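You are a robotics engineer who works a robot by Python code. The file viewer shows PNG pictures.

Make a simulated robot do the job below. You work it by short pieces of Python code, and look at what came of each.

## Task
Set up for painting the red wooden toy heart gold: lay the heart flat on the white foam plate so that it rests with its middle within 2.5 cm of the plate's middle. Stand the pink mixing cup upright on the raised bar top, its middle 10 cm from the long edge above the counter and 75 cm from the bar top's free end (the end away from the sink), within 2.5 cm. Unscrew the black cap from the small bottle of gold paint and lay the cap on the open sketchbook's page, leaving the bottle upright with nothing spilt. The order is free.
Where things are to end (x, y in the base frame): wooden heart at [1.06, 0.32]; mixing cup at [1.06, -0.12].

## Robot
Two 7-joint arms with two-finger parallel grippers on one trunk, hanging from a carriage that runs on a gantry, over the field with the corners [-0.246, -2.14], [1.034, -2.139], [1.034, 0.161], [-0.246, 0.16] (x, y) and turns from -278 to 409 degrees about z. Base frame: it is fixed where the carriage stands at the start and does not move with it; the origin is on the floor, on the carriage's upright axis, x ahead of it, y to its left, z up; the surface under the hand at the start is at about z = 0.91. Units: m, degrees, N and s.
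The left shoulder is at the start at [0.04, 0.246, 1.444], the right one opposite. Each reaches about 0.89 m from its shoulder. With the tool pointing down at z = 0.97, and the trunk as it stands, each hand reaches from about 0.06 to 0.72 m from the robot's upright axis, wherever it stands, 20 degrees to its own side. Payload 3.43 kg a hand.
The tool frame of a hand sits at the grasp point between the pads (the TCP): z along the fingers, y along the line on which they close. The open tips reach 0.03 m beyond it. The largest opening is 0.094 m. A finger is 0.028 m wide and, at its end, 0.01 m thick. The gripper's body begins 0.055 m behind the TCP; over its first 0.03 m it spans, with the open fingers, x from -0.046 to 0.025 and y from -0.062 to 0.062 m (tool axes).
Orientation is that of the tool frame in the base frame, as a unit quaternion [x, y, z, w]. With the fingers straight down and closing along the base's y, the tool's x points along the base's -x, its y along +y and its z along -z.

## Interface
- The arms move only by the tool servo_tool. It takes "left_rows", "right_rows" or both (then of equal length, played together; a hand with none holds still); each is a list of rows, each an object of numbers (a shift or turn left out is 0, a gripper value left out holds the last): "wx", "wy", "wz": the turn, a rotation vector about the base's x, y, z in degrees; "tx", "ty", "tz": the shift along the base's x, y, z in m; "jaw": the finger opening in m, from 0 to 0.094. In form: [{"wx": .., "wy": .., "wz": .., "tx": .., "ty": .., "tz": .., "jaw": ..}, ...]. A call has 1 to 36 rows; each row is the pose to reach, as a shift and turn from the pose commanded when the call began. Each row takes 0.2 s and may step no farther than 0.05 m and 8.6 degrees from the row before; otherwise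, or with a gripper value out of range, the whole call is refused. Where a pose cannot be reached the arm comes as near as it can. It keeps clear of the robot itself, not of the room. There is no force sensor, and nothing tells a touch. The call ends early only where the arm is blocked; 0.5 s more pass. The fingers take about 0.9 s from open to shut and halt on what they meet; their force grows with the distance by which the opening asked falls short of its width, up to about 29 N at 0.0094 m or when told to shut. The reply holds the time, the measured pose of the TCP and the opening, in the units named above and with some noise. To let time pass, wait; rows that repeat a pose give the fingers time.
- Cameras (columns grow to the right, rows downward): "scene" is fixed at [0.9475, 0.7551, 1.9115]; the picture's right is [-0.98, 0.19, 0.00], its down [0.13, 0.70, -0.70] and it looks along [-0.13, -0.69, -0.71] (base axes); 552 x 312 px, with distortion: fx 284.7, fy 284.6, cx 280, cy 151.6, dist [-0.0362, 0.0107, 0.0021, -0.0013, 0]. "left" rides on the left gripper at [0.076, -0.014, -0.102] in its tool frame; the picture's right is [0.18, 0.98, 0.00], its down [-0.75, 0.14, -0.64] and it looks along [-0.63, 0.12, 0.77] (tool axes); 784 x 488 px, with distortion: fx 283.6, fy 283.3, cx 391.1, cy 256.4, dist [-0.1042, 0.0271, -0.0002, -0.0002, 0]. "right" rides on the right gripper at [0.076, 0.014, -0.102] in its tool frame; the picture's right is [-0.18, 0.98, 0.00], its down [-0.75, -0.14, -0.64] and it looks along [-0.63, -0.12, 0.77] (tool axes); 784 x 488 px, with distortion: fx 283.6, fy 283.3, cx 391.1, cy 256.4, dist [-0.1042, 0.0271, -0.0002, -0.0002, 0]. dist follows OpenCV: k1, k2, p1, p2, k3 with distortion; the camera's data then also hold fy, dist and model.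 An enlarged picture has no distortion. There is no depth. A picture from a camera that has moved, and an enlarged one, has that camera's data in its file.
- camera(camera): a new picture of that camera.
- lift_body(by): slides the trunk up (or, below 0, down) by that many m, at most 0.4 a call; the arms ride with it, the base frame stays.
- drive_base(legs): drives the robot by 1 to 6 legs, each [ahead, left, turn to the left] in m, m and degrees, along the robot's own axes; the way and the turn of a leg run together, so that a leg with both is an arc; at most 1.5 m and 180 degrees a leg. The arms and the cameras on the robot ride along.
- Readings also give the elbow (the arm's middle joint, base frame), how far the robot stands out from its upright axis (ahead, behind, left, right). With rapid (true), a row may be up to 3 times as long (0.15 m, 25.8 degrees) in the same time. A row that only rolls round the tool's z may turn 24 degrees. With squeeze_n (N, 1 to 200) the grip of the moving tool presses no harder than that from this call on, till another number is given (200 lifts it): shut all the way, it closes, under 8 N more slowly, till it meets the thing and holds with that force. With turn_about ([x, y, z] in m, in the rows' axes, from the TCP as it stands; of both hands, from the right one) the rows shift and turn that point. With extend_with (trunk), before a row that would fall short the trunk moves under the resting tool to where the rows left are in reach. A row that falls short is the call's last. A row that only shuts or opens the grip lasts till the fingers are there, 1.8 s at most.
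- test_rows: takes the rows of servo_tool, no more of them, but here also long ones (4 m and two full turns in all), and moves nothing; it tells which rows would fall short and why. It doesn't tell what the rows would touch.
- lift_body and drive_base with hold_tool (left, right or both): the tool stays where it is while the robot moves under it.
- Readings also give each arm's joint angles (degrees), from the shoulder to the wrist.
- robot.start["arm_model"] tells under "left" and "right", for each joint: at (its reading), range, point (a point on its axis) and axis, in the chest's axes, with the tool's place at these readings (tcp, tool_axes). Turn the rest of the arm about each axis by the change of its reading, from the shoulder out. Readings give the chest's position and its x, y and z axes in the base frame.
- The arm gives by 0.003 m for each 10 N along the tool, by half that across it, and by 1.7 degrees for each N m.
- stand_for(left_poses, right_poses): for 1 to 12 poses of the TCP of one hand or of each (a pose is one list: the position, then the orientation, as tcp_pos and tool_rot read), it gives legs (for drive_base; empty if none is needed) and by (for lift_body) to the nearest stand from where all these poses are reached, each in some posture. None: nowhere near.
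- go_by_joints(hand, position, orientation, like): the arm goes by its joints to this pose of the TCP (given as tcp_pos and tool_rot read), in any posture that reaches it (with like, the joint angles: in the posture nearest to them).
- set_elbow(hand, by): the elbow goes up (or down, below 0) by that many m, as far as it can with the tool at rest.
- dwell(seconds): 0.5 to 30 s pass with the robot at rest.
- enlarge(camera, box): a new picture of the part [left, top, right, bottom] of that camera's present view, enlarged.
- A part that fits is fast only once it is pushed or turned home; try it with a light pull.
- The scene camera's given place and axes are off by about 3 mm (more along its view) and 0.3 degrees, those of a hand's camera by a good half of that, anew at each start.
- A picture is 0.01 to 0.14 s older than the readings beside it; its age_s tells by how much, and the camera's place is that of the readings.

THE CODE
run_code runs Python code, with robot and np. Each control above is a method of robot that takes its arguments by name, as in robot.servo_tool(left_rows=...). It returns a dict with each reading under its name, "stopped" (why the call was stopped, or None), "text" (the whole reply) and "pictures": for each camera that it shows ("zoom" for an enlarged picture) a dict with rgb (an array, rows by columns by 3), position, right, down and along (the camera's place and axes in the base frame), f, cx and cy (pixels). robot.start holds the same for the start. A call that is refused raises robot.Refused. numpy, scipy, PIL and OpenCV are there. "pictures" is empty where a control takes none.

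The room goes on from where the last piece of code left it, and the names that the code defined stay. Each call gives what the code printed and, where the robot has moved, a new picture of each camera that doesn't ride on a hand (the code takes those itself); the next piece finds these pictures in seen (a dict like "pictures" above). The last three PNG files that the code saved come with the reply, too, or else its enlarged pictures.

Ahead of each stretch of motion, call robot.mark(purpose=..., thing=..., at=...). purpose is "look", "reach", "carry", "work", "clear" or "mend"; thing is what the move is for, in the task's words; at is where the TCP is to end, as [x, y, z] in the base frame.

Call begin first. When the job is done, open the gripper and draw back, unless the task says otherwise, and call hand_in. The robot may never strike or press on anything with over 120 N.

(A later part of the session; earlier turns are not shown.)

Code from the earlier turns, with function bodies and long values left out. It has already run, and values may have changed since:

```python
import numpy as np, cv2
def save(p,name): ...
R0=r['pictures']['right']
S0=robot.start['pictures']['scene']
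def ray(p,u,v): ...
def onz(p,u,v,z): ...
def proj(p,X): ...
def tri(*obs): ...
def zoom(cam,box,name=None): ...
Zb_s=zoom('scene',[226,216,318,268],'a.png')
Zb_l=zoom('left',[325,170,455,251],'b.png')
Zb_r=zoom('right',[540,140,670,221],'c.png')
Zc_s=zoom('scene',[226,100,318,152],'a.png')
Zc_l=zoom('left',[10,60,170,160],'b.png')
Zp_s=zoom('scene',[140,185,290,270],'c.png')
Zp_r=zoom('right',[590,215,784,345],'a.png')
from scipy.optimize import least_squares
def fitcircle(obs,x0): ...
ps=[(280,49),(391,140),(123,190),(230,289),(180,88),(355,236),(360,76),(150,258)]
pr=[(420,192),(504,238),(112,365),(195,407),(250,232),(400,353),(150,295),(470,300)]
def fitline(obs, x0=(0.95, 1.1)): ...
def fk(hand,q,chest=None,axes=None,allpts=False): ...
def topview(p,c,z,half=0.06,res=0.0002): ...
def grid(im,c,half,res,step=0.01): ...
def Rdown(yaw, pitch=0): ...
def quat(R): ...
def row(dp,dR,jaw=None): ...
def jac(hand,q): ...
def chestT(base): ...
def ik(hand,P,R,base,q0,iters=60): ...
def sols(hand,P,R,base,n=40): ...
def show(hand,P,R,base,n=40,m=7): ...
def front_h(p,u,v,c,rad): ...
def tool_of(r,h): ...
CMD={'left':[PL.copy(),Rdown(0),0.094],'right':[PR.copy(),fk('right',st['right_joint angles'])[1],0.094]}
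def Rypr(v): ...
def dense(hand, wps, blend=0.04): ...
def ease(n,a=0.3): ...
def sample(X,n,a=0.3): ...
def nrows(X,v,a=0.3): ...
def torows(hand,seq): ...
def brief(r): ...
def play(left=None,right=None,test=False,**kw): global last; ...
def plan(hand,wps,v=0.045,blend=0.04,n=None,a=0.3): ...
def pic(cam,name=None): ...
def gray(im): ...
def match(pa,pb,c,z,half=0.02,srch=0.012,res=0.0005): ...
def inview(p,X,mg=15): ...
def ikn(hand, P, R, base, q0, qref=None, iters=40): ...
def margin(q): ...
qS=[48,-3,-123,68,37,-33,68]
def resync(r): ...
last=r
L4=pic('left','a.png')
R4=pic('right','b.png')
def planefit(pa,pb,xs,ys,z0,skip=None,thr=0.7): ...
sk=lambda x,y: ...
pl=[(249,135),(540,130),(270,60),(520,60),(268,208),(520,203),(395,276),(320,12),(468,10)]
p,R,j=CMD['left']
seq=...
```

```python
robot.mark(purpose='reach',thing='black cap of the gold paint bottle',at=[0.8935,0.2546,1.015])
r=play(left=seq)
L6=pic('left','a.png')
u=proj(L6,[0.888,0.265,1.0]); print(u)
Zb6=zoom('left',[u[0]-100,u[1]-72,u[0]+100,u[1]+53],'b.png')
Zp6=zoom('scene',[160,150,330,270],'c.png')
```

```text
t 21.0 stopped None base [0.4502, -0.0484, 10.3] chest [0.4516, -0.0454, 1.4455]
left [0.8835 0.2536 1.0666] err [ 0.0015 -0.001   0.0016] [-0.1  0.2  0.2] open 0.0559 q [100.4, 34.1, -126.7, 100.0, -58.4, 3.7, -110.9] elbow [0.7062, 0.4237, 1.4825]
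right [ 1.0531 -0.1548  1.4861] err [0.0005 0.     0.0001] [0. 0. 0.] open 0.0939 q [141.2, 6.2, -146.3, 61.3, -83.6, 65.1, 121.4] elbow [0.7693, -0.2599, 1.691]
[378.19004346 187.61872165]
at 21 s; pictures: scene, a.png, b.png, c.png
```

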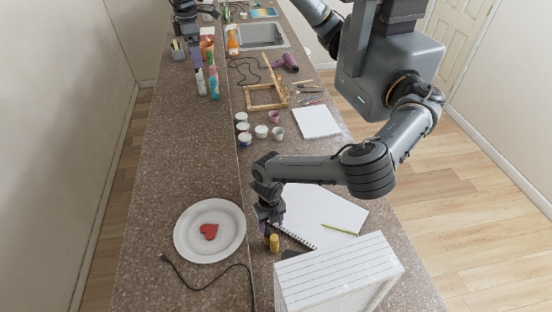

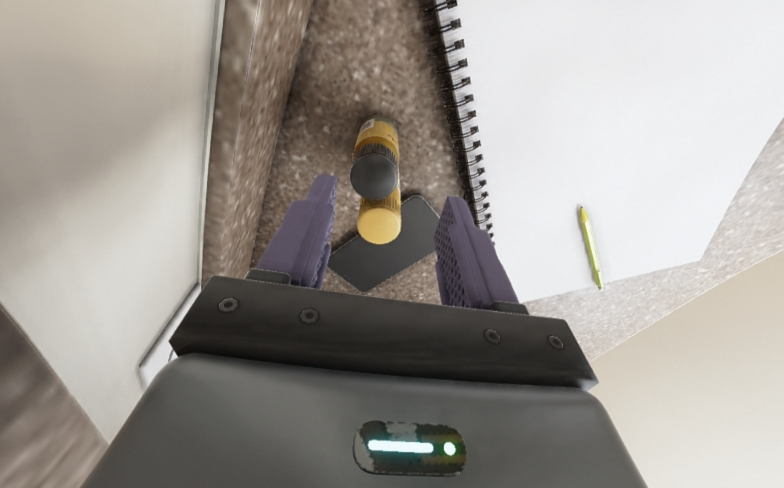

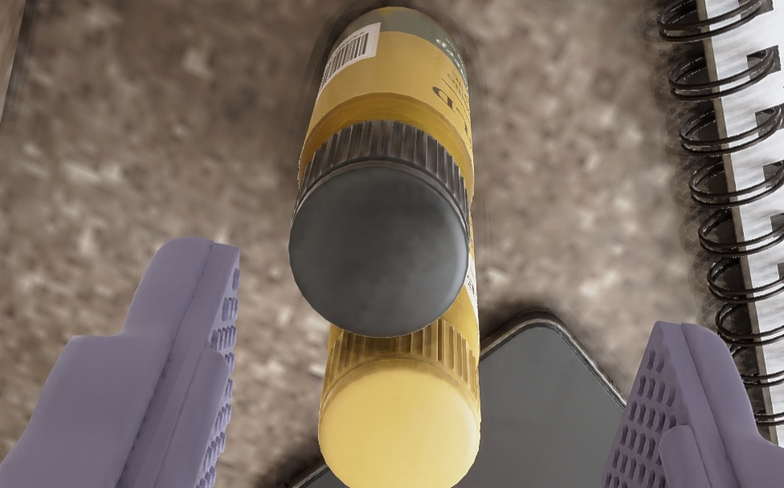

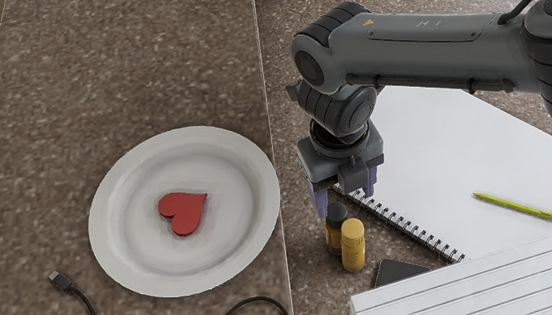

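```python
print('heart middle',onz(Zp6,184,212,1.189))
seq=plan('right',[([0.80,-0.40,1.20],Rdown(5),0.085),([0.745,-0.452,1.10],Rdown(3),0.082),([0.745,-0.452,1.05],Rdown(3),0.082)],v=0.045,blend=0.05)
robot.mark(purpose='reach',thing='pink mixing cup',at=[0.745,-0.452,0.973])
r=play(right=seq)
R6=pic('right','a.png')
u=proj(R6,[0.745,-0.452,0.95]); print(u)
Zc6=zoom('right',[u[0]-100,u[1]-62,u[0]+100,u[1]+63],'b.png')
```

```text
heart middle [1.06574378 0.32664968 1.189     ]
TEST 20 right hand would fall short: row 12, 13, 14, 15, 16, 17, 18, 19, 20 (row 12: joint 3, 5 at its end (1 is at the shoulder); short by 0.032 m and 0.0 degrees; another posture of the arm reaches the last pose; with extend_with the robot looks for a place from which the rows are in reach)
[ 144.04791909 -224.62403191]
Traceback (most recent call last):
  File "code24", line 8, in <module>
    Zc6=zoom('right',[u[0]-100,u[1]-62,u[0]+100,u[1]+63],'b.png')
  File "code2", line 28, in zoom
    p=robot.enlarge(camera=cam,box=[int(b) for b in box])['pictures']['zoom']
      ~~~~~~~~~~~~~^^^^^^^^^^^^^^^^^^^^^^^^^^^^^^^^^^^^^^
Refused: -286 is not a number from 0 to 488
at 21 s; pictures: scene, a.png
```

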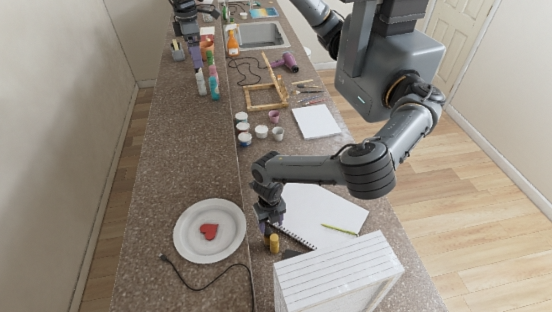

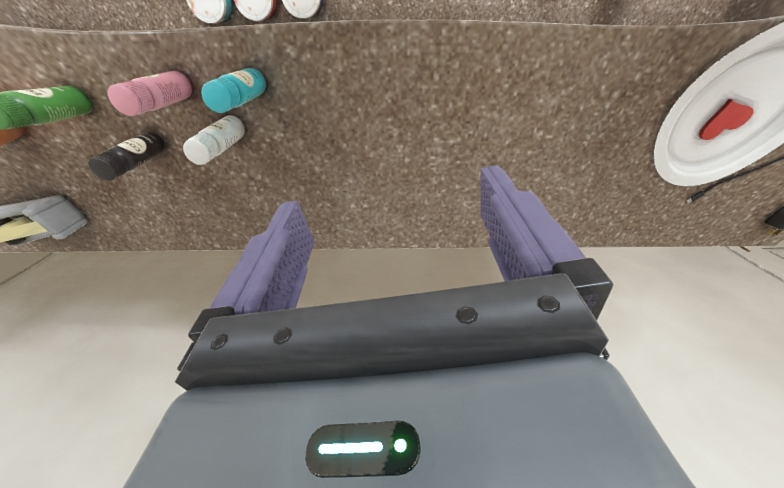

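```python
BASE=(0.4516,-0.0454,10.2,1.4455)
def sim(hand,seq,q0,qref=-125,show=True):
    q=np.array(q0,float); out=[]
    for P,R,j in seq:
        q,e,pts=ikn(hand,P,R,BASE,q,qref,iters=20); out.append((q,e,pts))
        if show: print('  ',P.round(3),q.round(0),round(e,4),'elb',pts[3].round(2),'w5',pts[4].round(2))
    return out
sim('right',seq,last['right_joint angles'])
for w in ([([0.86,-0.22,1.25],Rdown(5),0.085),([0.80,-0.33,1.10],Rdown(3),0.082),([0.745,-0.452,1.05],Rdown(3),0.082)],
          [([0.87,-0.25,1.25],Rdown(5),0.085),([0.79,-0.40,1.10],Rdown(3),0.082),([0.745,-0.452,1.05],Rdown(3),0.082)],
          [([0.745,-0.452,1.05],Rdown(3),0.082)],
          [([0.87,-0.30,1.25],Rdown(0,15),0.085),([0.745,-0.452,1.05],Rdown(3),0.082)]):
    s=plan('right',w,v=0.045,blend=0.06); play(right=s,test=True)
```

```text
[ 1.052 -0.156  1.485] [ 142.    6. -147.   63.  -82.   65.  123.] 0.0 elb [ 0.76 -0.26  1.7 ] w5 [ 1.   -0.1   1.71]
   [ 1.048 -0.16   1.48 ] [ 142.    9. -145.   65.  -81.   63.  125.] 0.0 elb [ 0.76 -0.27  1.7 ] w5 [ 1.   -0.11  1.71]
   [ 1.038 -0.169  1.469] [ 143.   13. -141.   72.  -80.   58.  129.] 0.0 elb [ 0.76 -0.3   1.7 ] w5 [ 0.99 -0.13  1.7 ]
   [ 1.022 -0.184  1.452] [ 144.   19. -138.   80.  -78.   53.  135.] 0.0 elb [ 0.76 -0.33  1.7 ] w5 [ 0.97 -0.15  1.69]
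   [ 1.002 -0.204  1.428] [ 146.   26. -136.   90.  -76.   48.  140.] 0.0 elb [ 0.75 -0.37  1.69] w5 [ 0.95 -0.17  1.67]
   [ 0.977 -0.228  1.401] [ 147.   34. -135.  100.  -76.   42.  144.] 0.0 elb [ 0.74 -0.42  1.68] w5 [ 0.93 -0.2   1.65]
   [ 0.952 -0.252  1.372] [ 147.   41. -135.  108.  -76.   37.  147.] 0.0 elb [ 0.73 -0.45  1.66] w5 [ 0.91 -0.23  1.62]
   [ 0.927 -0.276  1.344] [ 148.   48. -136.  116.  -77.   32.  149.] 0.0 elb [ 0.72 -0.49  1.64] w5 [ 0.89 -0.26  1.6 ]
   [ 0.902 -0.301  1.316] [ 148.   56. -136.  122.  -79.   27.  150.] 0.0 elb [ 0.71 -0.52  1.61] w5 [ 0.87 -0.29  1.58]
   [ 0.877 -0.325  1.287] [ 147.   64. -137.  128.  -82.   22.  149.] 0.0 elb [ 0.7  -0.55  1.58] w5 [ 0.85 -0.31  1.55]
   [ 0.852 -0.349  1.259] [ 149.   72. -140.  132.  -84.   16.  148.] 0.0068 elb [ 0.67 -0.58  1.54] w5 [ 0.83 -0.34  1.52]
   [ 0.827 -0.374  1.231] [ 150.   82. -142.  136.  -84.   11.  145.] 0.044 elb [ 0.65 -0.6   1.49] w5 [ 0.81 -0.37  1.5 ]
   [ 0.803 -0.397  1.201] [ 129.   92. -121.  138.  -84.    5.  141.] 0.0842 elb [ 0.62 -0.61  1.44] w5 [ 0.8  -0.39  1.47]
   [ 0.782 -0.417  1.167] [ 107.   98. -107.  138.  -84.   -2.  136.] 0.0538 elb [ 0.58 -0.62  1.43] w5 [ 0.78 -0.42  1.44]
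   [ 0.763 -0.435  1.132] [ 100.  103. -109.  137.  -84.   -8.  131.] 0.0091 elb [ 0.55 -0.62  1.43] w5 [ 0.77 -0.44  1.4 ]
   [ 0.751 -0.446  1.101] [  98.  105. -114.  135.  -80.  -13.  126.] 0.0 elb [ 0.53 -0.62  1.42] w5 [ 0.76 -0.46  1.37]
   [ 0.745 -0.452  1.076] [  98.  106. -120.  133.  -75.  -17.  122.] 0.0 elb [ 0.53 -0.62  1.42] w5 [ 0.76 -0.47  1.34]
   [ 0.745 -0.452  1.059] [  99.  105. -124.  131.  -72.  -18.  121.] 0.0 elb [ 0.53 -0.62  1.42] w5 [ 0.76 -0.47  1.32]
   [ 0.745 -0.452  1.051] [  98.  104. -125.  130.  -69.  -19.  120.] 0.0 elb [ 0.54 -0.62  1.42] w5 [ 0.76 -0.47  1.32]
   [ 0.745 -0.452  1.05 ] [  97.  104. -125.  130.  -69.  -19.  120.] 0.0 elb [ 0.54 -0.62  1.42] w5 [ 0.76 -0.47  1.31]
TEST 21 every row is in reach
TEST 20 every row is in reach
TEST 20 every row is in reach
TEST 20 every row is in reach
at 21 s; pictures: scene
```

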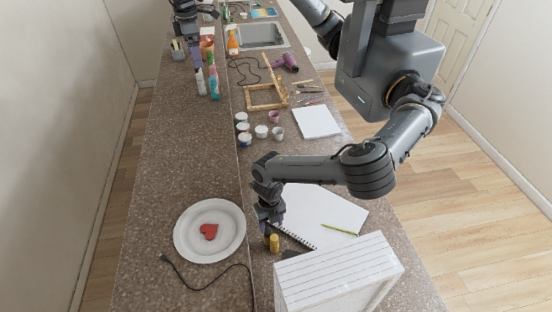

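```python
seq=plan('right',[([0.87,-0.27,1.25],Rdown(5),0.085),([0.78,-0.41,1.10],Rdown(3),0.082),([0.745,-0.452,1.05],Rdown(3),0.082)],v=0.045,blend=0.08)
robot.mark(purpose='reach',thing='pink mixing cup',at=[0.745,-0.452,0.973])
r=play(right=seq)
if r:
    R6=pic('right','a.png')
    u=proj(R6,[0.745,-0.452,0.95]); print(u)
    Zc6=zoom('right',[u[0]-100,u[1]-62,u[0]+100,u[1]+63],'b.png')
```

```text
t 25.5 stopped None base [0.4502, -0.0484, 10.3] chest [0.4519, -0.0454, 1.4497]
left [0.8838 0.2535 1.0668] err [ 0.0018 -0.0011  0.0018] [-0.1  0.2  0.2] open 0.0559 q [99.7, 34.0, -126.4, 99.5, -58.3, 3.2, -111.2] elbow [0.7083, 0.4211, 1.4821]
right [ 0.7459 -0.4526  1.0508] err [ 0.0009 -0.0006  0.0008] [-0.2 -0.2  0.1] open 0.082 q [97.3, 104.1, -125.9, 129.7, -68.0, -19.7, 119.3] elbow [0.5418, -0.6195, 1.4243]
[392.20228906 157.35591558]
at 26 s; pictures: scene, a.png, b.png
```

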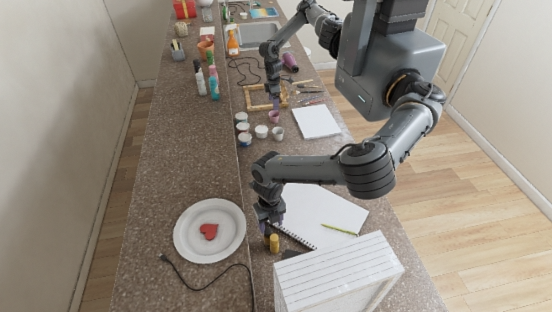

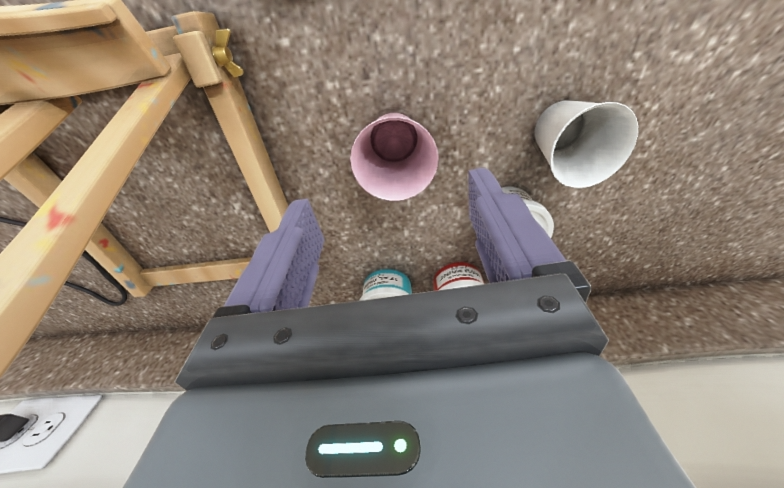

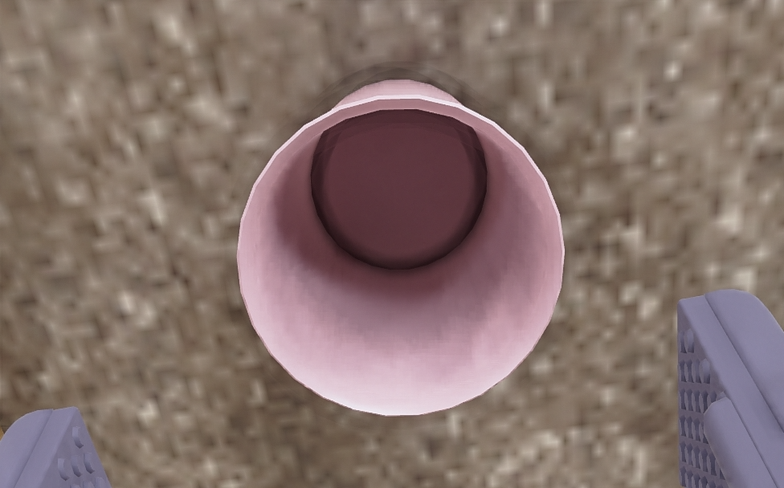

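```python
cp=[(237,257),(565,255),(400,95),(398,416),(281,142),(520,140),(285,369),(517,368)]
print(fitcircle([(Zc6,cp),(Zc_s,[(255,83),(324,83),(289,62),(289,103)]),(Zc_l,[(83,160),(110,129),(270,265),(240,292),(200,172),(150,252)])],[.745,-.453,.958,.027]))
for z in (.958,.961,.964):
    X=np.array([onz(Zc6,u,v,z) for u,v in cp]); s=least_squares(lambda q:np.hypot(X[:,0]-q[0],X[:,1]-q[1])-q[2],[.745,-.45,.03]); print(z,s.x.round(4))
X=np.array([onz(Zc6,u,v,.9115) for u,v in [(311,180),(488,180),(400,269),(336,243),(463,243)]]); s=least_squares(lambda q:np.hypot(X[:,0]-q[0],X[:,1]-q[1])-q[2],[.745,-.45,.03]); print('floor',s.x.round(4))
planefit(R6,R0,np.arange(.62,.86,.025),np.arange(-.52,-.25,.025),.9095,lambda x,y: np.hypot(x-.75,y+.452)<.06)
```

```text
(array([ 0.7453, -0.4505,  0.9617,  0.0301]), np.float64(0.0027))
0.958 [ 0.7455 -0.4505  0.031 ]
0.961 [ 0.7443 -0.4503  0.0305]
0.964 [ 0.7431 -0.4502  0.03  ]
floor [ 0.7441 -0.4503  0.0197]
25 fit [ 0.9092  0.0032  0.0006 -0.001 ] 0.05 tri z 0.9088 0.0053
at 26 s; pictures: none, as the robot has not moved
```

```python
seq=plan('right',[([0.7433,-0.4498,0.9715],Rdown(3),0.076)],v=0.024)
r=play(right=seq)
p,R,j=CMD['right']
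r=play(right=[(p,R,0.0)],squeeze_n=8)
CUPZ=r['right_tcp_pos'][2]
R7=pic('right','a.png')
Zc7=zoom('scene',[226,85,318,137],'b.png')
```

```text
t 26.9 stopped None base [0.4502, -0.0484, 10.3] chest [0.4516, -0.0461, 1.4517]
left [0.8837 0.2535 1.0667] err [ 0.0017 -0.0011  0.0017] [-0.1  0.2  0.2] open 0.0559 q [99.5, 34.0, -126.4, 99.4, -58.2, 3.1, -111.3] elbow [0.7053, 0.4219, 1.4843]
right [ 0.7442 -0.4496  0.972 ] err [0.0009 0.0002 0.0005] [-0.3 -0.   0.3] open 0.077 q [83.3, 92.1, -131.7, 120.4, -45.9, -22.2, 116.2] elbow [0.6033, -0.613, 1.4286]
t 28.8 stopped None base [0.4502, -0.0484, 10.3] chest [0.4516, -0.0461, 1.4517]
left [0.8838 0.2535 1.0668] err [ 0.0018 -0.0011  0.0018] [-0.1  0.2  0.2] open 0.0559 q [99.5, 34.0, -126.4, 99.4, -58.2, 3.1, -111.3] elbow [0.7078, 0.4217, 1.4805]
right [ 0.7442 -0.4498  0.9719] err [0.0009 0.     0.0004] [ 0.2 -0.1  0.2] open 0.0585 q [83.3, 92.4, -131.7, 120.3, -45.5, -21.7, 115.6] elbow [0.6002, -0.6132, 1.4306]
at 29 s; pictures: scene, a.png, b.png
```

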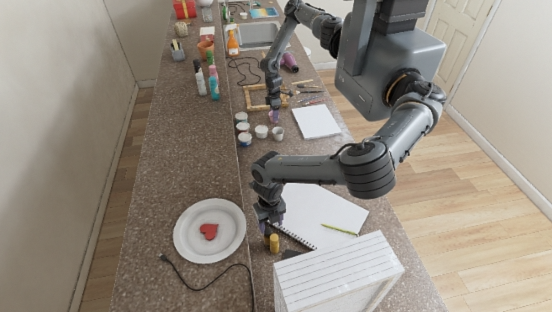

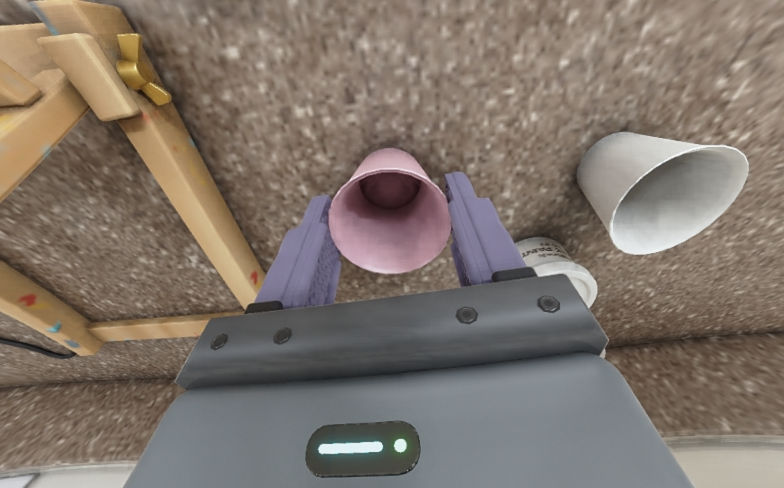

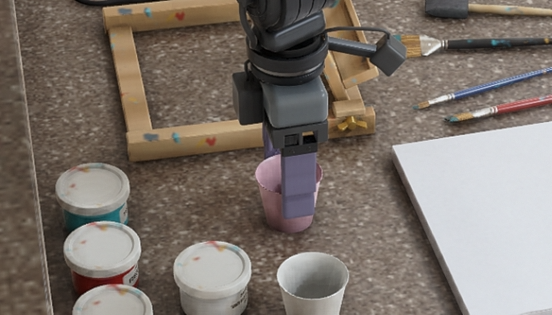

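```python
seq=plan('right',[([0.7445,-0.449,1.045],Rdown(3),0),([0.85,-0.28,1.235],Rdown(18),0),([0.91,-0.22,1.315],Rdown(24),0),([1.055,-0.124,1.31],Rdown(35),0),([1.060,-0.12,1.264],Rdown(35),0)],v=0.042,blend=0.045)
for s in seq: print(s[0].round(3),end=' ')
robot.mark(purpose='carry',thing='pink mixing cup',at=[1.06,-0.12,1.243])
r=play(right=seq)
if r:
    R8=pic('right','a.png')
    Zc8=zoom('scene',[170,90,262,142],'b.png')
    Zc8r=zoom('right',[290,140,490,280],'c.png')
```

```text
[ 0.743 -0.45   0.972] [ 0.743 -0.45   0.978] [ 0.744 -0.45   0.989] [ 0.744 -0.449  1.009] [ 0.747 -0.444  1.035] [ 0.755 -0.431  1.063] [ 0.77  -0.409  1.09 ] [ 0.785 -0.384  1.118] [ 0.801 -0.359  1.147] [ 0.817 -0.334  1.175] [ 0.832 -0.309  1.203] [ 0.849 -0.285  1.231] [ 0.868 -0.262  1.259] [ 0.889 -0.241  1.287] [ 0.914 -0.22   1.307] [ 0.944 -0.197  1.314] [ 0.978 -0.175  1.313] [ 1.011 -0.153  1.312] [ 1.037 -0.136  1.307] [ 1.052 -0.126  1.296] [ 1.058 -0.122  1.281] [ 1.059 -0.121  1.27 ] [ 1.06  -0.12   1.265] [ 1.06  -0.12   1.264] t 34.0 stopped None base [0.4502, -0.0484, 10.3] chest [0.4516, -0.0461, 1.4512]
left [0.8838 0.2535 1.0668] err [ 0.0018 -0.0011  0.0018] [-0.1  0.2  0.2] open 0.0559 q [99.7, 33.9, -126.7, 99.5, -58.0, 3.3, -111.1] elbow [0.7059, 0.4202, 1.4845]
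right [ 1.0603 -0.1208  1.264 ] err [ 0.0003 -0.0008 -0.    ] [-0.1  0.1  0.4] open 0.0585 q [118.6, 18.9, -127.5, 78.0, -68.8, 31.9, 121.0] elbow [0.8447, -0.3101, 1.5915]
at 34 s; pictures: scene, a.png, b.png, c.png
```

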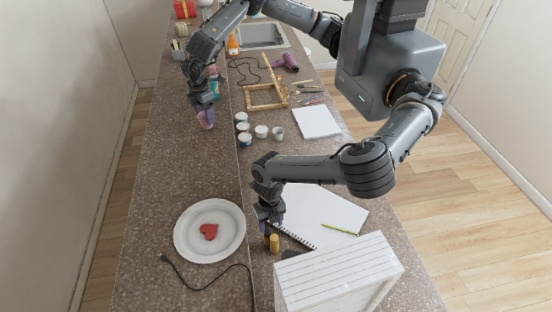

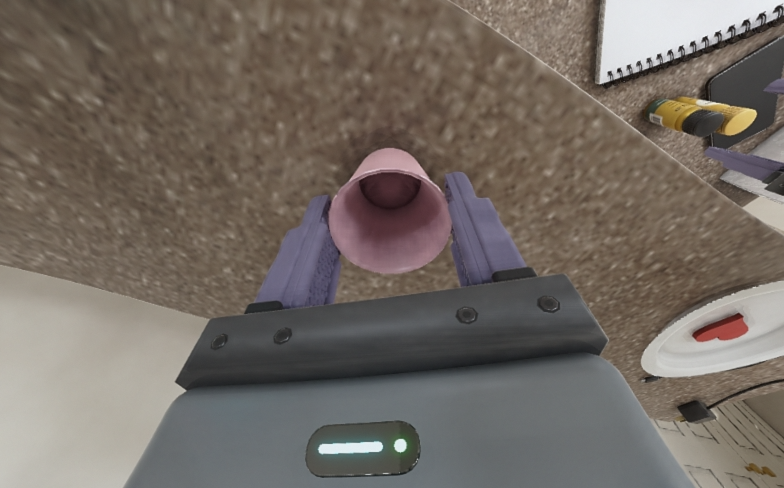

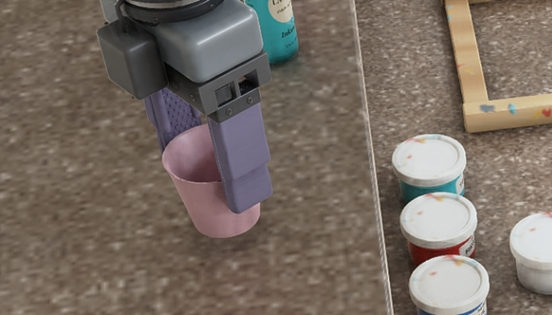

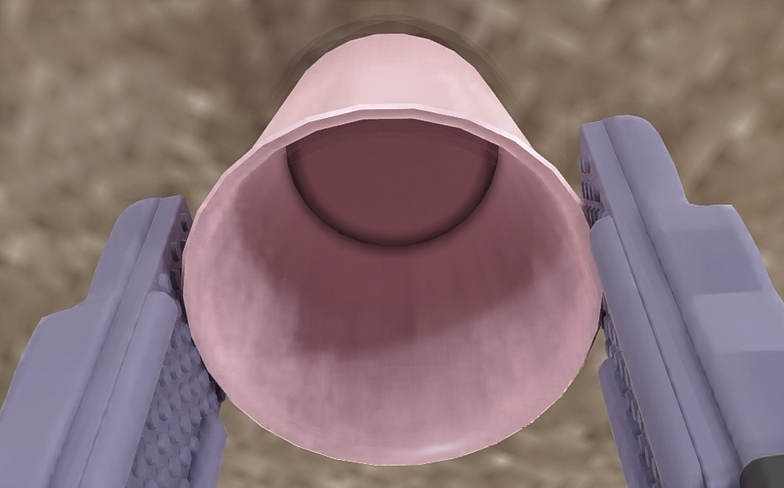

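```python
planefit(R8,R4,np.arange(.99,1.2,.02),np.arange(-.26,.06,.02),1.18,lambda x,y: np.hypot(x-1.07,y+.11)<.07)
print('edge',[onz(R8,u,v,1.18).round(4) for u,v in [(450,1),(597,102),(745,209)]])
seq=plan('right',[([1.0605,-0.1195,1.2422],Rdown(35),0)],n=4)
r=play(right=seq)
Zc9r=zoom('right',[290,140,490,280],'a.png')
```

```text
69 fit [ 1.1802  0.0012 -0.0009 -0.0006] 0.1 tri z 1.1834 0.0052
edge [array([ 0.9639, -0.1321,  1.18  ]), array([ 0.9644, -0.0242,  1.18  ]), array([0.9636, 0.1555, 1.18  ])]
t 35.0 stopped None base [0.4502, -0.0484, 10.3] chest [0.4517, -0.0461, 1.4512]
left [0.8839 0.2536 1.0668] err [ 0.0019 -0.001   0.0018] [-0.1  0.2  0.2] open 0.0559 q [99.7, 33.9, -126.7, 99.5, -58.0, 3.3, -111.1] elbow [0.7059, 0.4202, 1.4845]
right [ 1.0593 -0.1192  1.243 ] err [-0.0012  0.0003  0.0008] [-0.1  0.1  0.4] open 0.0585 q [116.3, 19.2, -127.3, 78.2, -67.5, 29.9, 121.6] elbow [0.8476, -0.3141, 1.5803]
at 35 s; pictures: scene, a.png
```

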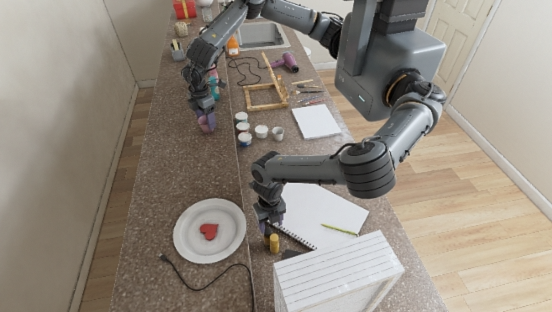

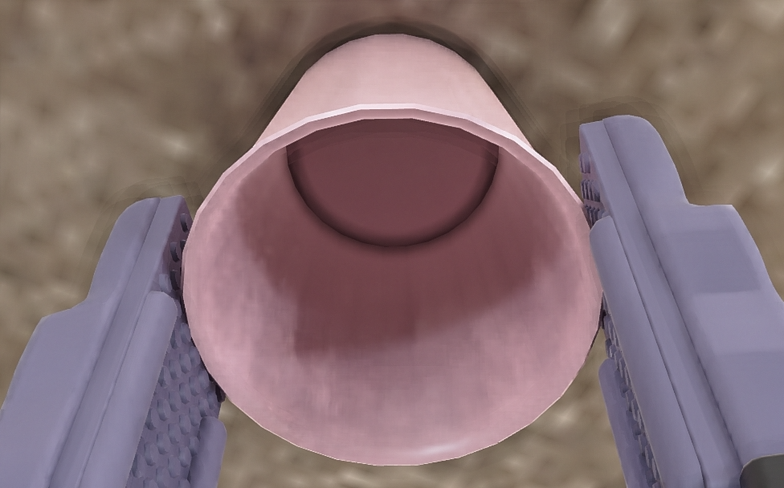

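```python
cpts=[(289,245),(468,250),(378,337),(378,163),(314,309),(444,311),(316,188),(441,188)]
for z in (1.001,1.003,1.005):
    X=np.array([onz(Zb6,u,v,z) for u,v in cpts]); s=least_squares(lambda q:np.hypot(X[:,0]-q[0],X[:,1]-q[1])-q[2],[.89,.25,.015]); print(z,s.x.round(4))
print('cap',tri((Zb6,378,250),(Zb_l,342,357),(Zb_r,381,339),(Zb_s,251,92)))
print('ochre',tri((Zb6,399,427),(Zb_l,425,338),(Zb_r,473,295),(Zb_s,289,129)))
c=onz(Zb6,378,250,1.003); print('cap bottom',front_h(Zb6,384,121,c,.015),'label top',front_h(Zb6,387,93,c,.0163),'base',front_h(Zb6,395,7,c,.016))
print('spiral outer',[onz(Zb6,u,v,.917).round(4) for u,v in [(658,20),(668,80),(680,135),(690,185)]])
BASE=(0.4517,-0.0461,10.2,1.4512)
HO=np.array([0.80,0.16])
def side(xy,z,az,back=0.0,th=22,d=0.014):
    R=Rdown(az,90-th); return np.array([xy[0],xy[1],z])-R[:,2]*(d+back),R
for qref in (-120,-135):
    for az in (25,35,45):
        for back in (0.07,0):
            P,R=side(HO,1.0,az,back); q,e,pts=ikn('right',P,R,BASE,qS,qref); print(qref,az,back,q.round(0),round(e,4),'elb',pts[3].round(2),'w5',pts[4].round(2),'w6',pts[5].round(2))
    P,R=side([0.897,0.22],.95,62); q,e,pts=ikn('right',P,R,BASE,qS,qref); print('set',q.round(0),round(e,4),'elb',pts[3].round(2),'w5',pts[4].round(2),'w6',pts[5].round(2))
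for P in ([0.8935,0.2546,1.015],[0.80,0.16,1.066],[0.82,0.18,1.066],[0.74,0.12,0.955]):
    q,e,pts=ikn('left',P,Rdown(-255),BASE,last['left_joint angles'],-127); print(P,q.round(0),'elb',pts[3].round(2))
```

```text
1.001 [0.8934 0.2597 0.0153]
1.003 [0.8937 0.2588 0.0151]
1.005 [0.8939 0.2579 0.0149]
cap (array([0.89406102, 0.25557274, 1.0034952 ]), [0.0021, 0.0021, 0.0032, 0.0008])
ochre (array([0.87684347, 0.2848474 , 1.00682881]), [0.0014, 0.0021, 0.0034, 0.0008])
cap bottom 0.9847032954715594 label top 0.9736998657982989 base 0.9109967850518038
spiral outer [array([0.848 , 0.2195, 0.917 ]), array([0.839 , 0.2291, 0.917 ]), array([0.8297, 0.2382, 0.917 ]), array([0.8208, 0.2471, 0.917 ])]
-120 25 0.07 [  7.   2. -95.  94.  81. -30.  -1.] 0.0 elb [ 0.57 -0.25  1.11] w5 [0.5  0.02 1.09] w6 [0.57 0.05 1.1 ]
-120 25 0 [  26.   -1. -108.   81.   80.  -47.   20.] 0.0 elb [ 0.67 -0.22  1.14] w5 [0.57 0.03 1.05] w6 [0.63 0.08 1.08]
-120 35 0.07 [  21.   10. -106.  101.   77.  -38.    8.] 0.0 elb [ 0.65 -0.29  1.13] w5 [ 0.53 -0.03  1.08] w6 [0.59 0.01 1.1 ]
-120 35 0 [  39.    3. -120.   88.   72.  -52.   34.] 0.0 elb [ 0.73 -0.24  1.18] w5 [ 0.61 -0.01  1.05] w6 [0.65 0.05 1.08]
-120 45 0.07 [  37.   15. -120.  107.   71.  -43.   23.] 0.0 elb [ 0.73 -0.31  1.17] w5 [ 0.58 -0.08  1.08] w6 [ 0.62 -0.02  1.1 ]
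-120 45 0 [  43.   10. -120.   94.   58.  -46.   42.] 0.0 elb [ 0.76 -0.27  1.19] w5 [ 0.65 -0.05  1.06] w6 [0.67 0.03 1.08]
set [  53.    5. -120.   69.   27.  -21.   72.] 0.0 elb [ 0.79 -0.23  1.24] w5 [ 0.8  -0.02  1.05] w6 [0.81 0.05 1.03]
-135 25 0.07 [ 11.   2. -99.  94.  84. -33.   1.] 0.0011 elb [ 0.59 -0.25  1.12] w5 [0.5  0.02 1.09] w6 [0.57 0.05 1.1 ]
-135 25 0 [  47.  -11. -137.   78.   84.  -74.   37.] 0.0417 elb [ 0.74 -0.16  1.21] w5 [0.61 0.02 1.03] w6 [0.62 0.09 1.07]
-135 35 0.07 [  25.    9. -111.  101.   81.  -41.   10.] 0.0 elb [ 0.67 -0.28  1.14] w5 [ 0.54 -0.04  1.08] w6 [0.59 0.01 1.1 ]
-135 35 0 [  49.   -2. -134.   87.   75.  -63.   45.] 0.0 elb [ 0.77 -0.2   1.21] w5 [ 0.63 -0.02  1.04] w6 [0.65 0.05 1.08]
-135 45 0.07 [  42.   12. -127.  106.   76.  -47.   26.] 0.0 elb [ 0.75 -0.29  1.19] w5 [ 0.59 -0.09  1.08] w6 [ 0.62 -0.02  1.1 ]
-135 45 0 [  55.    3. -135.   93.   62.  -56.   55.] 0.0 elb [ 0.79 -0.23  1.24] w5 [ 0.66 -0.05  1.06] w6 [0.67 0.03 1.08]
set [  61.   -1. -135.   68.   32.  -26.   86.] 0.0 elb [ 0.81 -0.2   1.27] w5 [ 0.81 -0.02  1.05] w6 [0.81 0.05 1.03]
[0.8935, 0.2546, 1.015] [  93.   31. -127.   92.  -54.    1. -115.] elb [0.72 0.41 1.45]
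[0.8, 0.16, 1.066] [ 100.   27. -127.  117.  -57.   -5.  -90.] elb [0.73 0.39 1.49]
[0.82, 0.18, 1.066] [ 100.   29. -127.  114.  -57.   -4.  -95.] elb [0.72 0.4  1.49]
[0.74, 0.12, 0.955] [  81.   21. -127.  112.  -54.  -22.  -89.] elb [0.74 0.36 1.38]
at 35 s; pictures: none, as the robot has not moved
```

```python
HO=np.array([0.82,0.17]); AZ=42; ZG=1.0
p,R,j=CMD['right']
Ppre,Rs=side(HO,ZG,AZ,0.075)
CMD['right'][2]=0.078
seq=plan('right',[(p+[0,0,0.065],Rdown(35),0.078),([0.92,-0.07,1.30],Rdown(38,15),0.075),([0.79,0.05,1.15],Rdown(41,48),0.065),(Ppre,Rs,0.056)],v=0.045,blend=0.045)
CMD['right'][2]=0.0
out=sim('right',seq,last['right_joint angles'],-127)
play(right=seq,test=True)
```

```text
[ 1.06  -0.119  1.244] [ 116.   19. -127.   78.  -68.   30.  122.] 0.0 elb [ 0.85 -0.31  1.58] w5 [ 1.02 -0.1   1.5 ]
   [ 1.06  -0.119  1.252] [ 117.   19. -127.   78.  -68.   30.  122.] 0.0 elb [ 0.85 -0.31  1.58] w5 [ 1.02 -0.1   1.51]
   [ 1.06 -0.12  1.27] [ 119.   19. -127.   78.  -70.   32.  121.] 0.0 elb [ 0.84 -0.31  1.59] w5 [ 1.02 -0.1   1.53]
   [ 1.053 -0.117  1.291] [ 122.   19. -127.   80.  -70.   33.  122.] 0.0 elb [ 0.83 -0.32  1.61] w5 [ 1.01 -0.1   1.55]
   [ 1.03  -0.109  1.304] [ 125.   22. -126.   88.  -67.   31.  128.] 0.0 elb [ 0.82 -0.33  1.62] w5 [ 0.98 -0.11  1.56]
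   [ 0.991 -0.095  1.304] [ 129.   26. -125.  102.  -61.   26.  138.] 0.0 elb [ 0.81 -0.36  1.64] w5 [ 0.93 -0.11  1.56]
   [ 0.95  -0.08   1.301] [ 133.   27. -126.  113.  -56.   20.  147.] 0.0 elb [ 0.8  -0.37  1.65] w5 [ 0.88 -0.12  1.55]
   [ 0.915 -0.062  1.288] [ 134.   27. -126.  122.  -50.   11.  155.] 0.0 elb [ 0.79 -0.37  1.66] w5 [ 0.84 -0.11  1.54]
   [ 0.888 -0.041  1.264] [ 132.   25. -126.  129.  -47.   -1.  161.] 0.0 elb [ 0.8  -0.35  1.65] w5 [ 0.81 -0.11  1.51]
   [ 0.864 -0.018  1.235] [ 126.   22. -123.  133.  -48.  -15.  166.] 0.0 elb [ 0.82 -0.33  1.63] w5 [ 0.78 -0.09  1.48]
   [0.839 0.005 1.207] [ 116.   18. -118.  135.  -54.  -31.  171.] 0.0 elb [ 0.85 -0.3   1.58] w5 [ 0.75 -0.08  1.44]
   [0.815 0.027 1.178] [  98.   15. -109.  134.  -68.  -48.  172.] 0.0143 elb [ 0.87 -0.28  1.49] w5 [ 0.73 -0.05  1.4 ]
   [0.794 0.049 1.148] [  79.   13. -103.  131.  -80.  -66.  172.] 0.0085 elb [ 0.87 -0.27  1.38] w5 [ 0.71 -0.03  1.35]
   [0.78  0.07  1.113] [  82.    8. -117.  127.  -54.  -77.  160.] 0.0 elb [ 0.87 -0.24  1.39] w5 [ 0.7  -0.03  1.29]
   [0.771 0.088 1.081] [  88.   -4. -133.  121.  -34.  -82.  160.] 0.0 elb [ 0.86 -0.17  1.42] w5 [ 0.69 -0.02  1.25]
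   [0.765 0.102 1.057] [  87.  -13. -141.  115.  -27.  -86.  162.] 0.0 elb [ 0.84 -0.13  1.41] w5 [ 0.67 -0.01  1.21]
   [0.761 0.11  1.041] [  85.  -17. -144.  111.  -24.  -88.  164.] 0.0 elb [ 0.82 -0.11  1.4 ] w5 [ 0.67 -0.    1.19]
   [0.759 0.114 1.035] [  84.  -19. -146.  110.  -24.  -89.  165.] 0.0 elb [ 0.82 -0.1   1.39] w5 [ 0.66 -0.    1.18]
   [0.759 0.115 1.033] [  84.  -20. -146.  109.  -24.  -89.  165.] 0.0 elb [ 0.82 -0.1   1.39] w5 [ 0.66 -0.    1.18]
TEST 19 every row is in reach
at 35 s; pictures: scene
```

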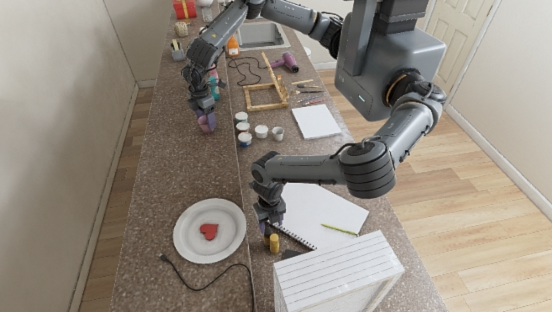

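```python
c_,A_=chestT(BASE)
def FK(hand,q):
    P,Rt,pts=fk(hand,q,allpts=True); return A_@P+c_,A_@Rt,[A_@x+c_ for x in pts]
qa,_,_=ikn('right',p+[0,0,0.07],Rdown(35),BASE,last['right_joint angles'],-127)
qb,e,_=ikn('right',Ppre,Rs,BASE,qS,-118); print(qa.round(0),qb.round(0),e)
for s in np.linspace(0,1,11):
    P,R,pts=FK('right',qa+(qb-qa)*s); print(round(s,1),P.round(3),'z',R[:,2].round(2),'x',R[:,0].round(2),'elb',pts[3].round(2),'w5',pts[4].round(2),'w6',pts[5].round(2))
def simmin(hand,seq,q0,show=True):
    q=np.array(q0,float)
    for P,R,j in seq:
        q,e,pts=ik(hand,P,R,BASE,q)
        if show: print('  ',P.round(3),q.round(0),round(e,4),'elb',pts[3].round(2),'w5',pts[4].round(2),'w6',pts[5].round(2))
    return q
simmin('right',seq,last['right_joint angles'])
```

```text
[ 123.   18. -128.   76.  -72.   37.  119.] [  36.   13. -118.  104.   72.  -45.   23.] 4.160325486877645e-16
0.0 [ 1.06  -0.119  1.312] z [-0. -0. -1.] x [-0.82 -0.57 -0.  ] elb [ 0.83 -0.31  1.62] w5 [ 1.02 -0.1   1.56] w6 [ 1.06 -0.12  1.5 ]
0.1 [ 1.061 -0.065  1.227] z [ 0.03  0.12 -0.99] x [-0.57 -0.81 -0.12] elb [ 0.85 -0.3   1.57] w5 [ 1.02 -0.09  1.48] w6 [ 1.05 -0.09  1.42]
0.2 [ 1.039 -0.003  1.153] z [ 0.04  0.29 -0.96] x [-0.31 -0.91 -0.28] elb [ 0.87 -0.3   1.52] w5 [ 1.   -0.07  1.4 ] w6 [ 1.03 -0.06  1.33]
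0.3 [0.999 0.06  1.097] z [ 0.03  0.48 -0.88] x [-0.09 -0.87 -0.48] elb [ 0.87 -0.29  1.47] w5 [ 0.97 -0.07  1.33] w6 [ 0.99 -0.03  1.26]
0.4 [0.948 0.116 1.064] z [ 0.02  0.66 -0.75] x [ 0.06 -0.75 -0.66] elb [ 0.87 -0.29  1.42] w5 [ 0.94 -0.06  1.27] w6 [ 0.94 -0.01  1.21]
0.5 [0.898 0.161 1.052] z [ 0.05  0.81 -0.58] x [ 0.14 -0.58 -0.8 ] elb [ 0.87 -0.29  1.37] w5 [ 0.89 -0.06  1.21] w6 [0.89 0.01 1.16]
0.6 [0.855 0.188 1.054] z [ 0.13  0.9  -0.41] x [ 0.15 -0.43 -0.89] elb [ 0.85 -0.29  1.33] w5 [ 0.84 -0.06  1.16] w6 [0.83 0.02 1.13]
0.7 [0.824 0.196 1.062] z [ 0.26  0.92 -0.28] x [ 0.12 -0.32 -0.94] elb [ 0.83 -0.29  1.28] w5 [ 0.78 -0.06  1.12] w6 [0.77 0.02 1.11]
0.8 [0.803 0.185 1.065] z [ 0.43  0.88 -0.21] x [ 0.04 -0.26 -0.97] elb [ 0.8  -0.29  1.24] w5 [ 0.72 -0.06  1.1 ] w6 [0.72 0.02 1.11]
0.9 [0.784 0.157 1.056] z [ 0.59  0.77 -0.25] x [-0.09 -0.24 -0.97] elb [ 0.77 -0.29  1.2 ] w5 [ 0.65 -0.06  1.08] w6 [0.67 0.01 1.1 ]
1.0 [0.759 0.115 1.033] z [ 0.69  0.62 -0.37] x [-0.28 -0.25 -0.93] elb [ 0.73 -0.3   1.17] w5 [ 0.59 -0.07  1.08] w6 [ 0.63 -0.    1.1 ]
   [ 1.06  -0.119  1.244] [ 116.   19. -127.   78.  -68.   30.  122.] 0.0 elb [ 0.85 -0.31  1.58] w5 [ 1.02 -0.1   1.5 ] w6 [ 1.06 -0.12  1.43]
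   [ 1.06  -0.119  1.252] [ 117.   19. -127.   78.  -68.   31.  122.] 0.0001 elb [ 0.85 -0.31  1.58] w5 [ 1.02 -0.1   1.51] w6 [ 1.06 -0.12  1.44]
   [ 1.06 -0.12  1.27] [ 119.   19. -127.   78.  -70.   32.  121.] 0.0 elb [ 0.84 -0.31  1.59] w5 [ 1.02 -0.1   1.53] w6 [ 1.06 -0.12  1.46]
   [ 1.053 -0.117  1.291] [ 121.   20. -126.   80.  -71.   32.  122.] 0.0 elb [ 0.84 -0.32  1.61] w5 [ 1.01 -0.1   1.55] w6 [ 1.05 -0.12  1.48]
   [ 1.03  -0.109  1.304] [ 123.   23. -122.   88.  -70.   29.  127.] 0.0 elb [ 0.83 -0.34  1.61] w5 [ 0.98 -0.11  1.56] w6 [ 1.02 -0.12  1.49]
   [ 0.991 -0.095  1.304] [ 124.   28. -118.  100.  -68.   23.  135.] 0.0001 elb [ 0.82 -0.37  1.62] w5 [ 0.93 -0.11  1.56] w6 [ 0.97 -0.11  1.49]
   [ 0.95  -0.08   1.301] [ 125.   31. -115.  112.  -66.   16.  144.] 0.0 elb [ 0.81 -0.38  1.62] w5 [ 0.89 -0.11  1.56] w6 [ 0.92 -0.1   1.49]
   [ 0.915 -0.062  1.288] [ 124.   32. -113.  121.  -63.    8.  151.] 0.0 elb [ 0.82 -0.39  1.61] w5 [ 0.84 -0.11  1.54] w6 [ 0.87 -0.1   1.47]
   [ 0.888 -0.041  1.264] [ 121.   30. -113.  128.  -60.   -4.  158.] 0.0001 elb [ 0.82 -0.38  1.6 ] w5 [ 0.81 -0.11  1.51] w6 [ 0.83 -0.09  1.44]
   [ 0.864 -0.018  1.235] [ 118.   26. -114.  132.  -57.  -17.  164.] 0.0001 elb [ 0.84 -0.35  1.59] w5 [ 0.78 -0.09  1.48] w6 [ 0.79 -0.08  1.4 ]
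   [0.839 0.005 1.207] [ 113.   19. -116.  135.  -56.  -31.  170.] 0.0001 elb [ 0.85 -0.31  1.57] w5 [ 0.75 -0.08  1.44] w6 [ 0.76 -0.07  1.36]
   [0.815 0.027 1.178] [  89.   18. -101.  134.  -77.  -50.  172.] 0.0001 elb [ 0.87 -0.3   1.44] w5 [ 0.73 -0.05  1.4 ] w6 [ 0.72 -0.06  1.32]
   [0.794 0.049 1.148] [ 74.  15. -99. 130. -83. -67. 171.] 0.0001 elb [ 0.86 -0.28  1.36] w5 [ 0.71 -0.04  1.35] w6 [ 0.69 -0.04  1.28]
   [0.78  0.07  1.113] [  84.    5. -118.  126.  -62.  -76.  171.] 0.0001 elb [ 0.87 -0.22  1.4 ] w5 [ 0.69 -0.02  1.3 ] w6 [ 0.66 -0.03  1.22]
   [0.771 0.088 1.081] [  87.   -6. -131.  120.  -47.  -82.  172.] 0.0 elb [ 0.85 -0.17  1.41] w5 [ 0.68 -0.01  1.25] w6 [ 0.65 -0.02  1.18]
   [0.765 0.102 1.057] [  86.  -13. -138.  115.  -39.  -86.  172.] 0.0 elb [ 0.83 -0.13  1.4 ] w5 [ 0.67 -0.    1.21] w6 [ 0.64 -0.01  1.14]
   [0.761 0.11  1.041] [  84.  -17. -142.  111.  -35.  -88.  172.] 0.0 elb [ 0.82 -0.11  1.39] w5 [0.66 0.   1.19] w6 [ 0.63 -0.01  1.12]
   [0.759 0.114 1.035] [  83.  -19. -144.  109.  -33.  -89.  172.] 0.0 elb [ 0.82 -0.1   1.39] w5 [0.66 0.01 1.18] w6 [ 0.63 -0.    1.11]
   [0.759 0.115 1.033] [  83.  -19. -144.  109.  -33.  -89.  172.] 0.0 elb [ 0.81 -0.1   1.39] w5 [0.66 0.01 1.18] w6 [ 0.63 -0.    1.1 ]
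at 35 s; pictures: none, as the robot has not moved
```

```python
AZ=60
Ppre,Rs=side(HO,ZG,AZ,0.07)
CMD['right'][2]=0.078
seq=plan('right',[(p+[0,0,0.062],Rdown(38),0.078),([0.95,-0.06,1.30],Rdown(60,15),0.075),([0.86,0.02,1.19],Rdown(80,42),0.068),([0.81,0.08,1.08],Rdown(75,64),0.06),(Ppre,Rs,0.054)],v=0.046,blend=0.05)
CMD['right'][2]=0.0
simmin('right',seq,last['right_joint angles'])
out=sim('right',seq,last['right_joint angles'],-127)
play(right=seq,test=True)
```

```text
[ 1.06  -0.12   1.244] [ 116.   19. -127.   78.  -68.   30.  122.] 0.0 elb [ 0.85 -0.31  1.58] w5 [ 1.02 -0.1   1.5 ] w6 [ 1.06 -0.12  1.43]
   [ 1.06  -0.119  1.251] [ 117.   19. -127.   78.  -68.   31.  121.] 0.0001 elb [ 0.85 -0.31  1.58] w5 [ 1.02 -0.1   1.51] w6 [ 1.06 -0.12  1.44]
   [ 1.06  -0.12   1.269] [ 119.   19. -127.   78.  -69.   32.  120.] 0.0 elb [ 0.84 -0.31  1.59] w5 [ 1.02 -0.1   1.52] w6 [ 1.06 -0.12  1.46]
   [ 1.054 -0.116  1.287] [ 121.   20. -126.   80.  -70.   33.  119.] 0.0 elb [ 0.84 -0.32  1.6 ] w5 [ 1.01 -0.1   1.54] w6 [ 1.05 -0.12  1.48]
   [ 1.037 -0.107  1.301] [ 123.   22. -124.   86.  -69.   31.  119.] 0.0 elb [ 0.83 -0.33  1.61] w5 [ 0.99 -0.11  1.56] w6 [ 1.03 -0.12  1.49]
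   [ 1.007 -0.091  1.302] [ 124.   26. -121.   96.  -65.   26.  121.] 0.0 elb [ 0.82 -0.36  1.62] w5 [ 0.95 -0.11  1.56] w6 [ 0.99 -0.11  1.49]
   [ 0.975 -0.073  1.3  ] [ 125.   30. -118.  105.  -61.   21.  122.] 0.0 elb [ 0.82 -0.38  1.62] w5 [ 0.92 -0.12  1.55] w6 [ 0.95 -0.11  1.49]
   [ 0.947 -0.055  1.29 ] [ 124.   32. -116.  113.  -57.   15.  122.] 0.0 elb [ 0.82 -0.39  1.61] w5 [ 0.89 -0.12  1.54] w6 [ 0.92 -0.1   1.47]
   [ 0.924 -0.037  1.268] [ 120.   35. -116.  118.  -50.    8.  120.] 0.0 elb [ 0.82 -0.4   1.59] w5 [ 0.87 -0.13  1.51] w6 [ 0.9  -0.11  1.44]
   [ 0.903 -0.018  1.242] [ 116.   37. -117.  122.  -43.    1.  116.] 0.0 elb [ 0.83 -0.41  1.56] w5 [ 0.86 -0.14  1.48] w6 [ 0.88 -0.11  1.41]
   [0.882 0.001 1.217] [ 110.   38. -118.  125.  -35.   -7.  109.] 0.0 elb [ 0.84 -0.42  1.54] w5 [ 0.85 -0.15  1.44] w6 [ 0.86 -0.11  1.37]
   [0.862 0.02  1.188] [ 103.   38. -119.  126.  -26.  -14.  100.] 0.0001 elb [ 0.84 -0.42  1.5 ] w5 [ 0.84 -0.16  1.39] w6 [ 0.84 -0.11  1.33]
   [0.844 0.039 1.154] [  94.   38. -121.  126.  -13.  -21.   89.] 0.0 elb [ 0.85 -0.42  1.45] w5 [ 0.83 -0.16  1.33] w6 [ 0.81 -0.1   1.28]
   [0.827 0.06  1.117] [  82.   36. -123.  123.    3.  -26.   76.] 0.0 elb [ 0.85 -0.41  1.4 ] w5 [ 0.81 -0.16  1.25] w6 [ 0.79 -0.09  1.22]
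   [0.811 0.077 1.085] [  72.   33. -125.  119.   18.  -28.   64.] 0.0001 elb [ 0.84 -0.39  1.34] w5 [ 0.78 -0.16  1.19] w6 [ 0.76 -0.08  1.17]
   [0.798 0.089 1.061] [  64.   29. -125.  115.   30.  -31.   57.] 0.0001 elb [ 0.82 -0.38  1.3 ] w5 [ 0.74 -0.15  1.15] w6 [ 0.74 -0.07  1.14]
   [0.789 0.096 1.046] [  58.   26. -125.  112.   38.  -34.   52.] 0.0 elb [ 0.81 -0.36  1.27] w5 [ 0.71 -0.14  1.12] w6 [ 0.71 -0.06  1.12]
   [0.784 0.1   1.036] [  55.   24. -125.  110.   43.  -35.   48.] 0.0 elb [ 0.8  -0.35  1.25] w5 [ 0.7  -0.13  1.11] w6 [ 0.7  -0.05  1.11]
   [0.782 0.102 1.032] [  53.   23. -125.  109.   45.  -36.   47.] 0.0 elb [ 0.8  -0.35  1.25] w5 [ 0.69 -0.13  1.1 ] w6 [ 0.69 -0.05  1.1 ]
   [0.781 0.103 1.031] [  53.   23. -125.  109.   46.  -36.   47.] 0.0 elb [ 0.8  -0.35  1.24] w5 [ 0.69 -0.13  1.1 ] w6 [ 0.69 -0.05  1.1 ]
   [ 1.06  -0.12   1.244] [ 116.   19. -127.   78.  -68.   30.  122.] 0.0 elb [ 0.85 -0.31  1.58] w5 [ 1.02 -0.1   1.5 ]
   [ 1.06  -0.119  1.251] [ 117.   19. -127.   78.  -68.   30.  121.] 0.0 elb [ 0.85 -0.31  1.58] w5 [ 1.02 -0.1   1.51]
   [ 1.06  -0.12   1.269] [ 119.   19. -127.   78.  -69.   32.  120.] 0.0 elb [ 0.84 -0.31  1.59] w5 [ 1.02 -0.1   1.53]
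   [ 1.054 -0.116  1.287] [ 121.   19. -127.   80.  -69.   33.  119.] 0.0 elb [ 0.84 -0.32  1.61] w5 [ 1.01 -0.1   1.54]
   [ 1.037 -0.107  1.301] [ 125.   21. -126.   86.  -67.   32.  120.] 0.0 elb [ 0.83 -0.33  1.62] w5 [ 0.99 -0.11  1.56]
   [ 1.007 -0.091  1.302] [ 128.   25. -126.   97.  -60.   28.  123.] 0.0 elb [ 0.82 -0.35  1.63] w5 [ 0.95 -0.11  1.56]
   [ 0.975 -0.073  1.3  ] [ 130.   27. -126.  106.  -54.   24.  125.] 0.0 elb [ 0.81 -0.37  1.64] w5 [ 0.92 -0.12  1.55]
   [ 0.947 -0.055  1.29 ] [ 131.   29. -126.  114.  -47.   18.  125.] 0.0 elb [ 0.8  -0.38  1.64] w5 [ 0.89 -0.13  1.54]
   [ 0.924 -0.037  1.268] [ 128.   31. -127.  119.  -41.   11.  123.] 0.0 elb [ 0.81 -0.39  1.63] w5 [ 0.87 -0.13  1.51]
   [ 0.903 -0.018  1.242] [ 124.   33. -127.  123.  -34.    2.  119.] 0.0 elb [ 0.82 -0.39  1.6 ] w5 [ 0.86 -0.14  1.48]
   [0.882 0.001 1.217] [ 118.   34. -127.  125.  -27.   -5.  112.] 0.0 elb [ 0.83 -0.4   1.57] w5 [ 0.85 -0.15  1.44]
   [0.862 0.02  1.188] [ 110.   35. -127.  127.  -19.  -13.  103.] 0.0 elb [ 0.84 -0.4   1.53] w5 [ 0.84 -0.16  1.39]
   [0.844 0.039 1.154] [  99.   35. -128.  126.   -8.  -21.   91.] 0.0 elb [ 0.85 -0.4   1.48] w5 [ 0.83 -0.16  1.33]
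   [0.827 0.06  1.117] [  86.   34. -128.  123.    6.  -26.   78.] 0.0 elb [ 0.85 -0.4   1.41] w5 [ 0.81 -0.16  1.26]
   [0.811 0.077 1.085] [  74.   32. -127.  118.   20.  -28.   66.] 0.0 elb [ 0.84 -0.39  1.35] w5 [ 0.78 -0.16  1.19]
   [0.798 0.089 1.061] [  66.   28. -127.  115.   31.  -31.   58.] 0.0 elb [ 0.83 -0.37  1.31] w5 [ 0.74 -0.15  1.15]
   [0.789 0.096 1.046] [  60.   25. -127.  112.   39.  -34.   53.] 0.0 elb [ 0.82 -0.36  1.28] w5 [ 0.71 -0.14  1.12]
   [0.784 0.1   1.036] [  56.   23. -127.  110.   44.  -36.   50.] 0.0 elb [ 0.81 -0.35  1.26] w5 [ 0.7  -0.13  1.11]
   [0.782 0.102 1.032] [  55.   22. -127.  109.   46.  -36.   48.] 0.0 elb [ 0.8  -0.34  1.25] w5 [ 0.69 -0.13  1.1 ]
   [0.781 0.103 1.031] [  55.   22. -127.  109.   47.  -36.   48.] 0.0 elb [ 0.8  -0.34  1.25] w5 [ 0.69 -0.13  1.1 ]
TEST 20 every row is in reach
at 35 s; pictures: scene
```

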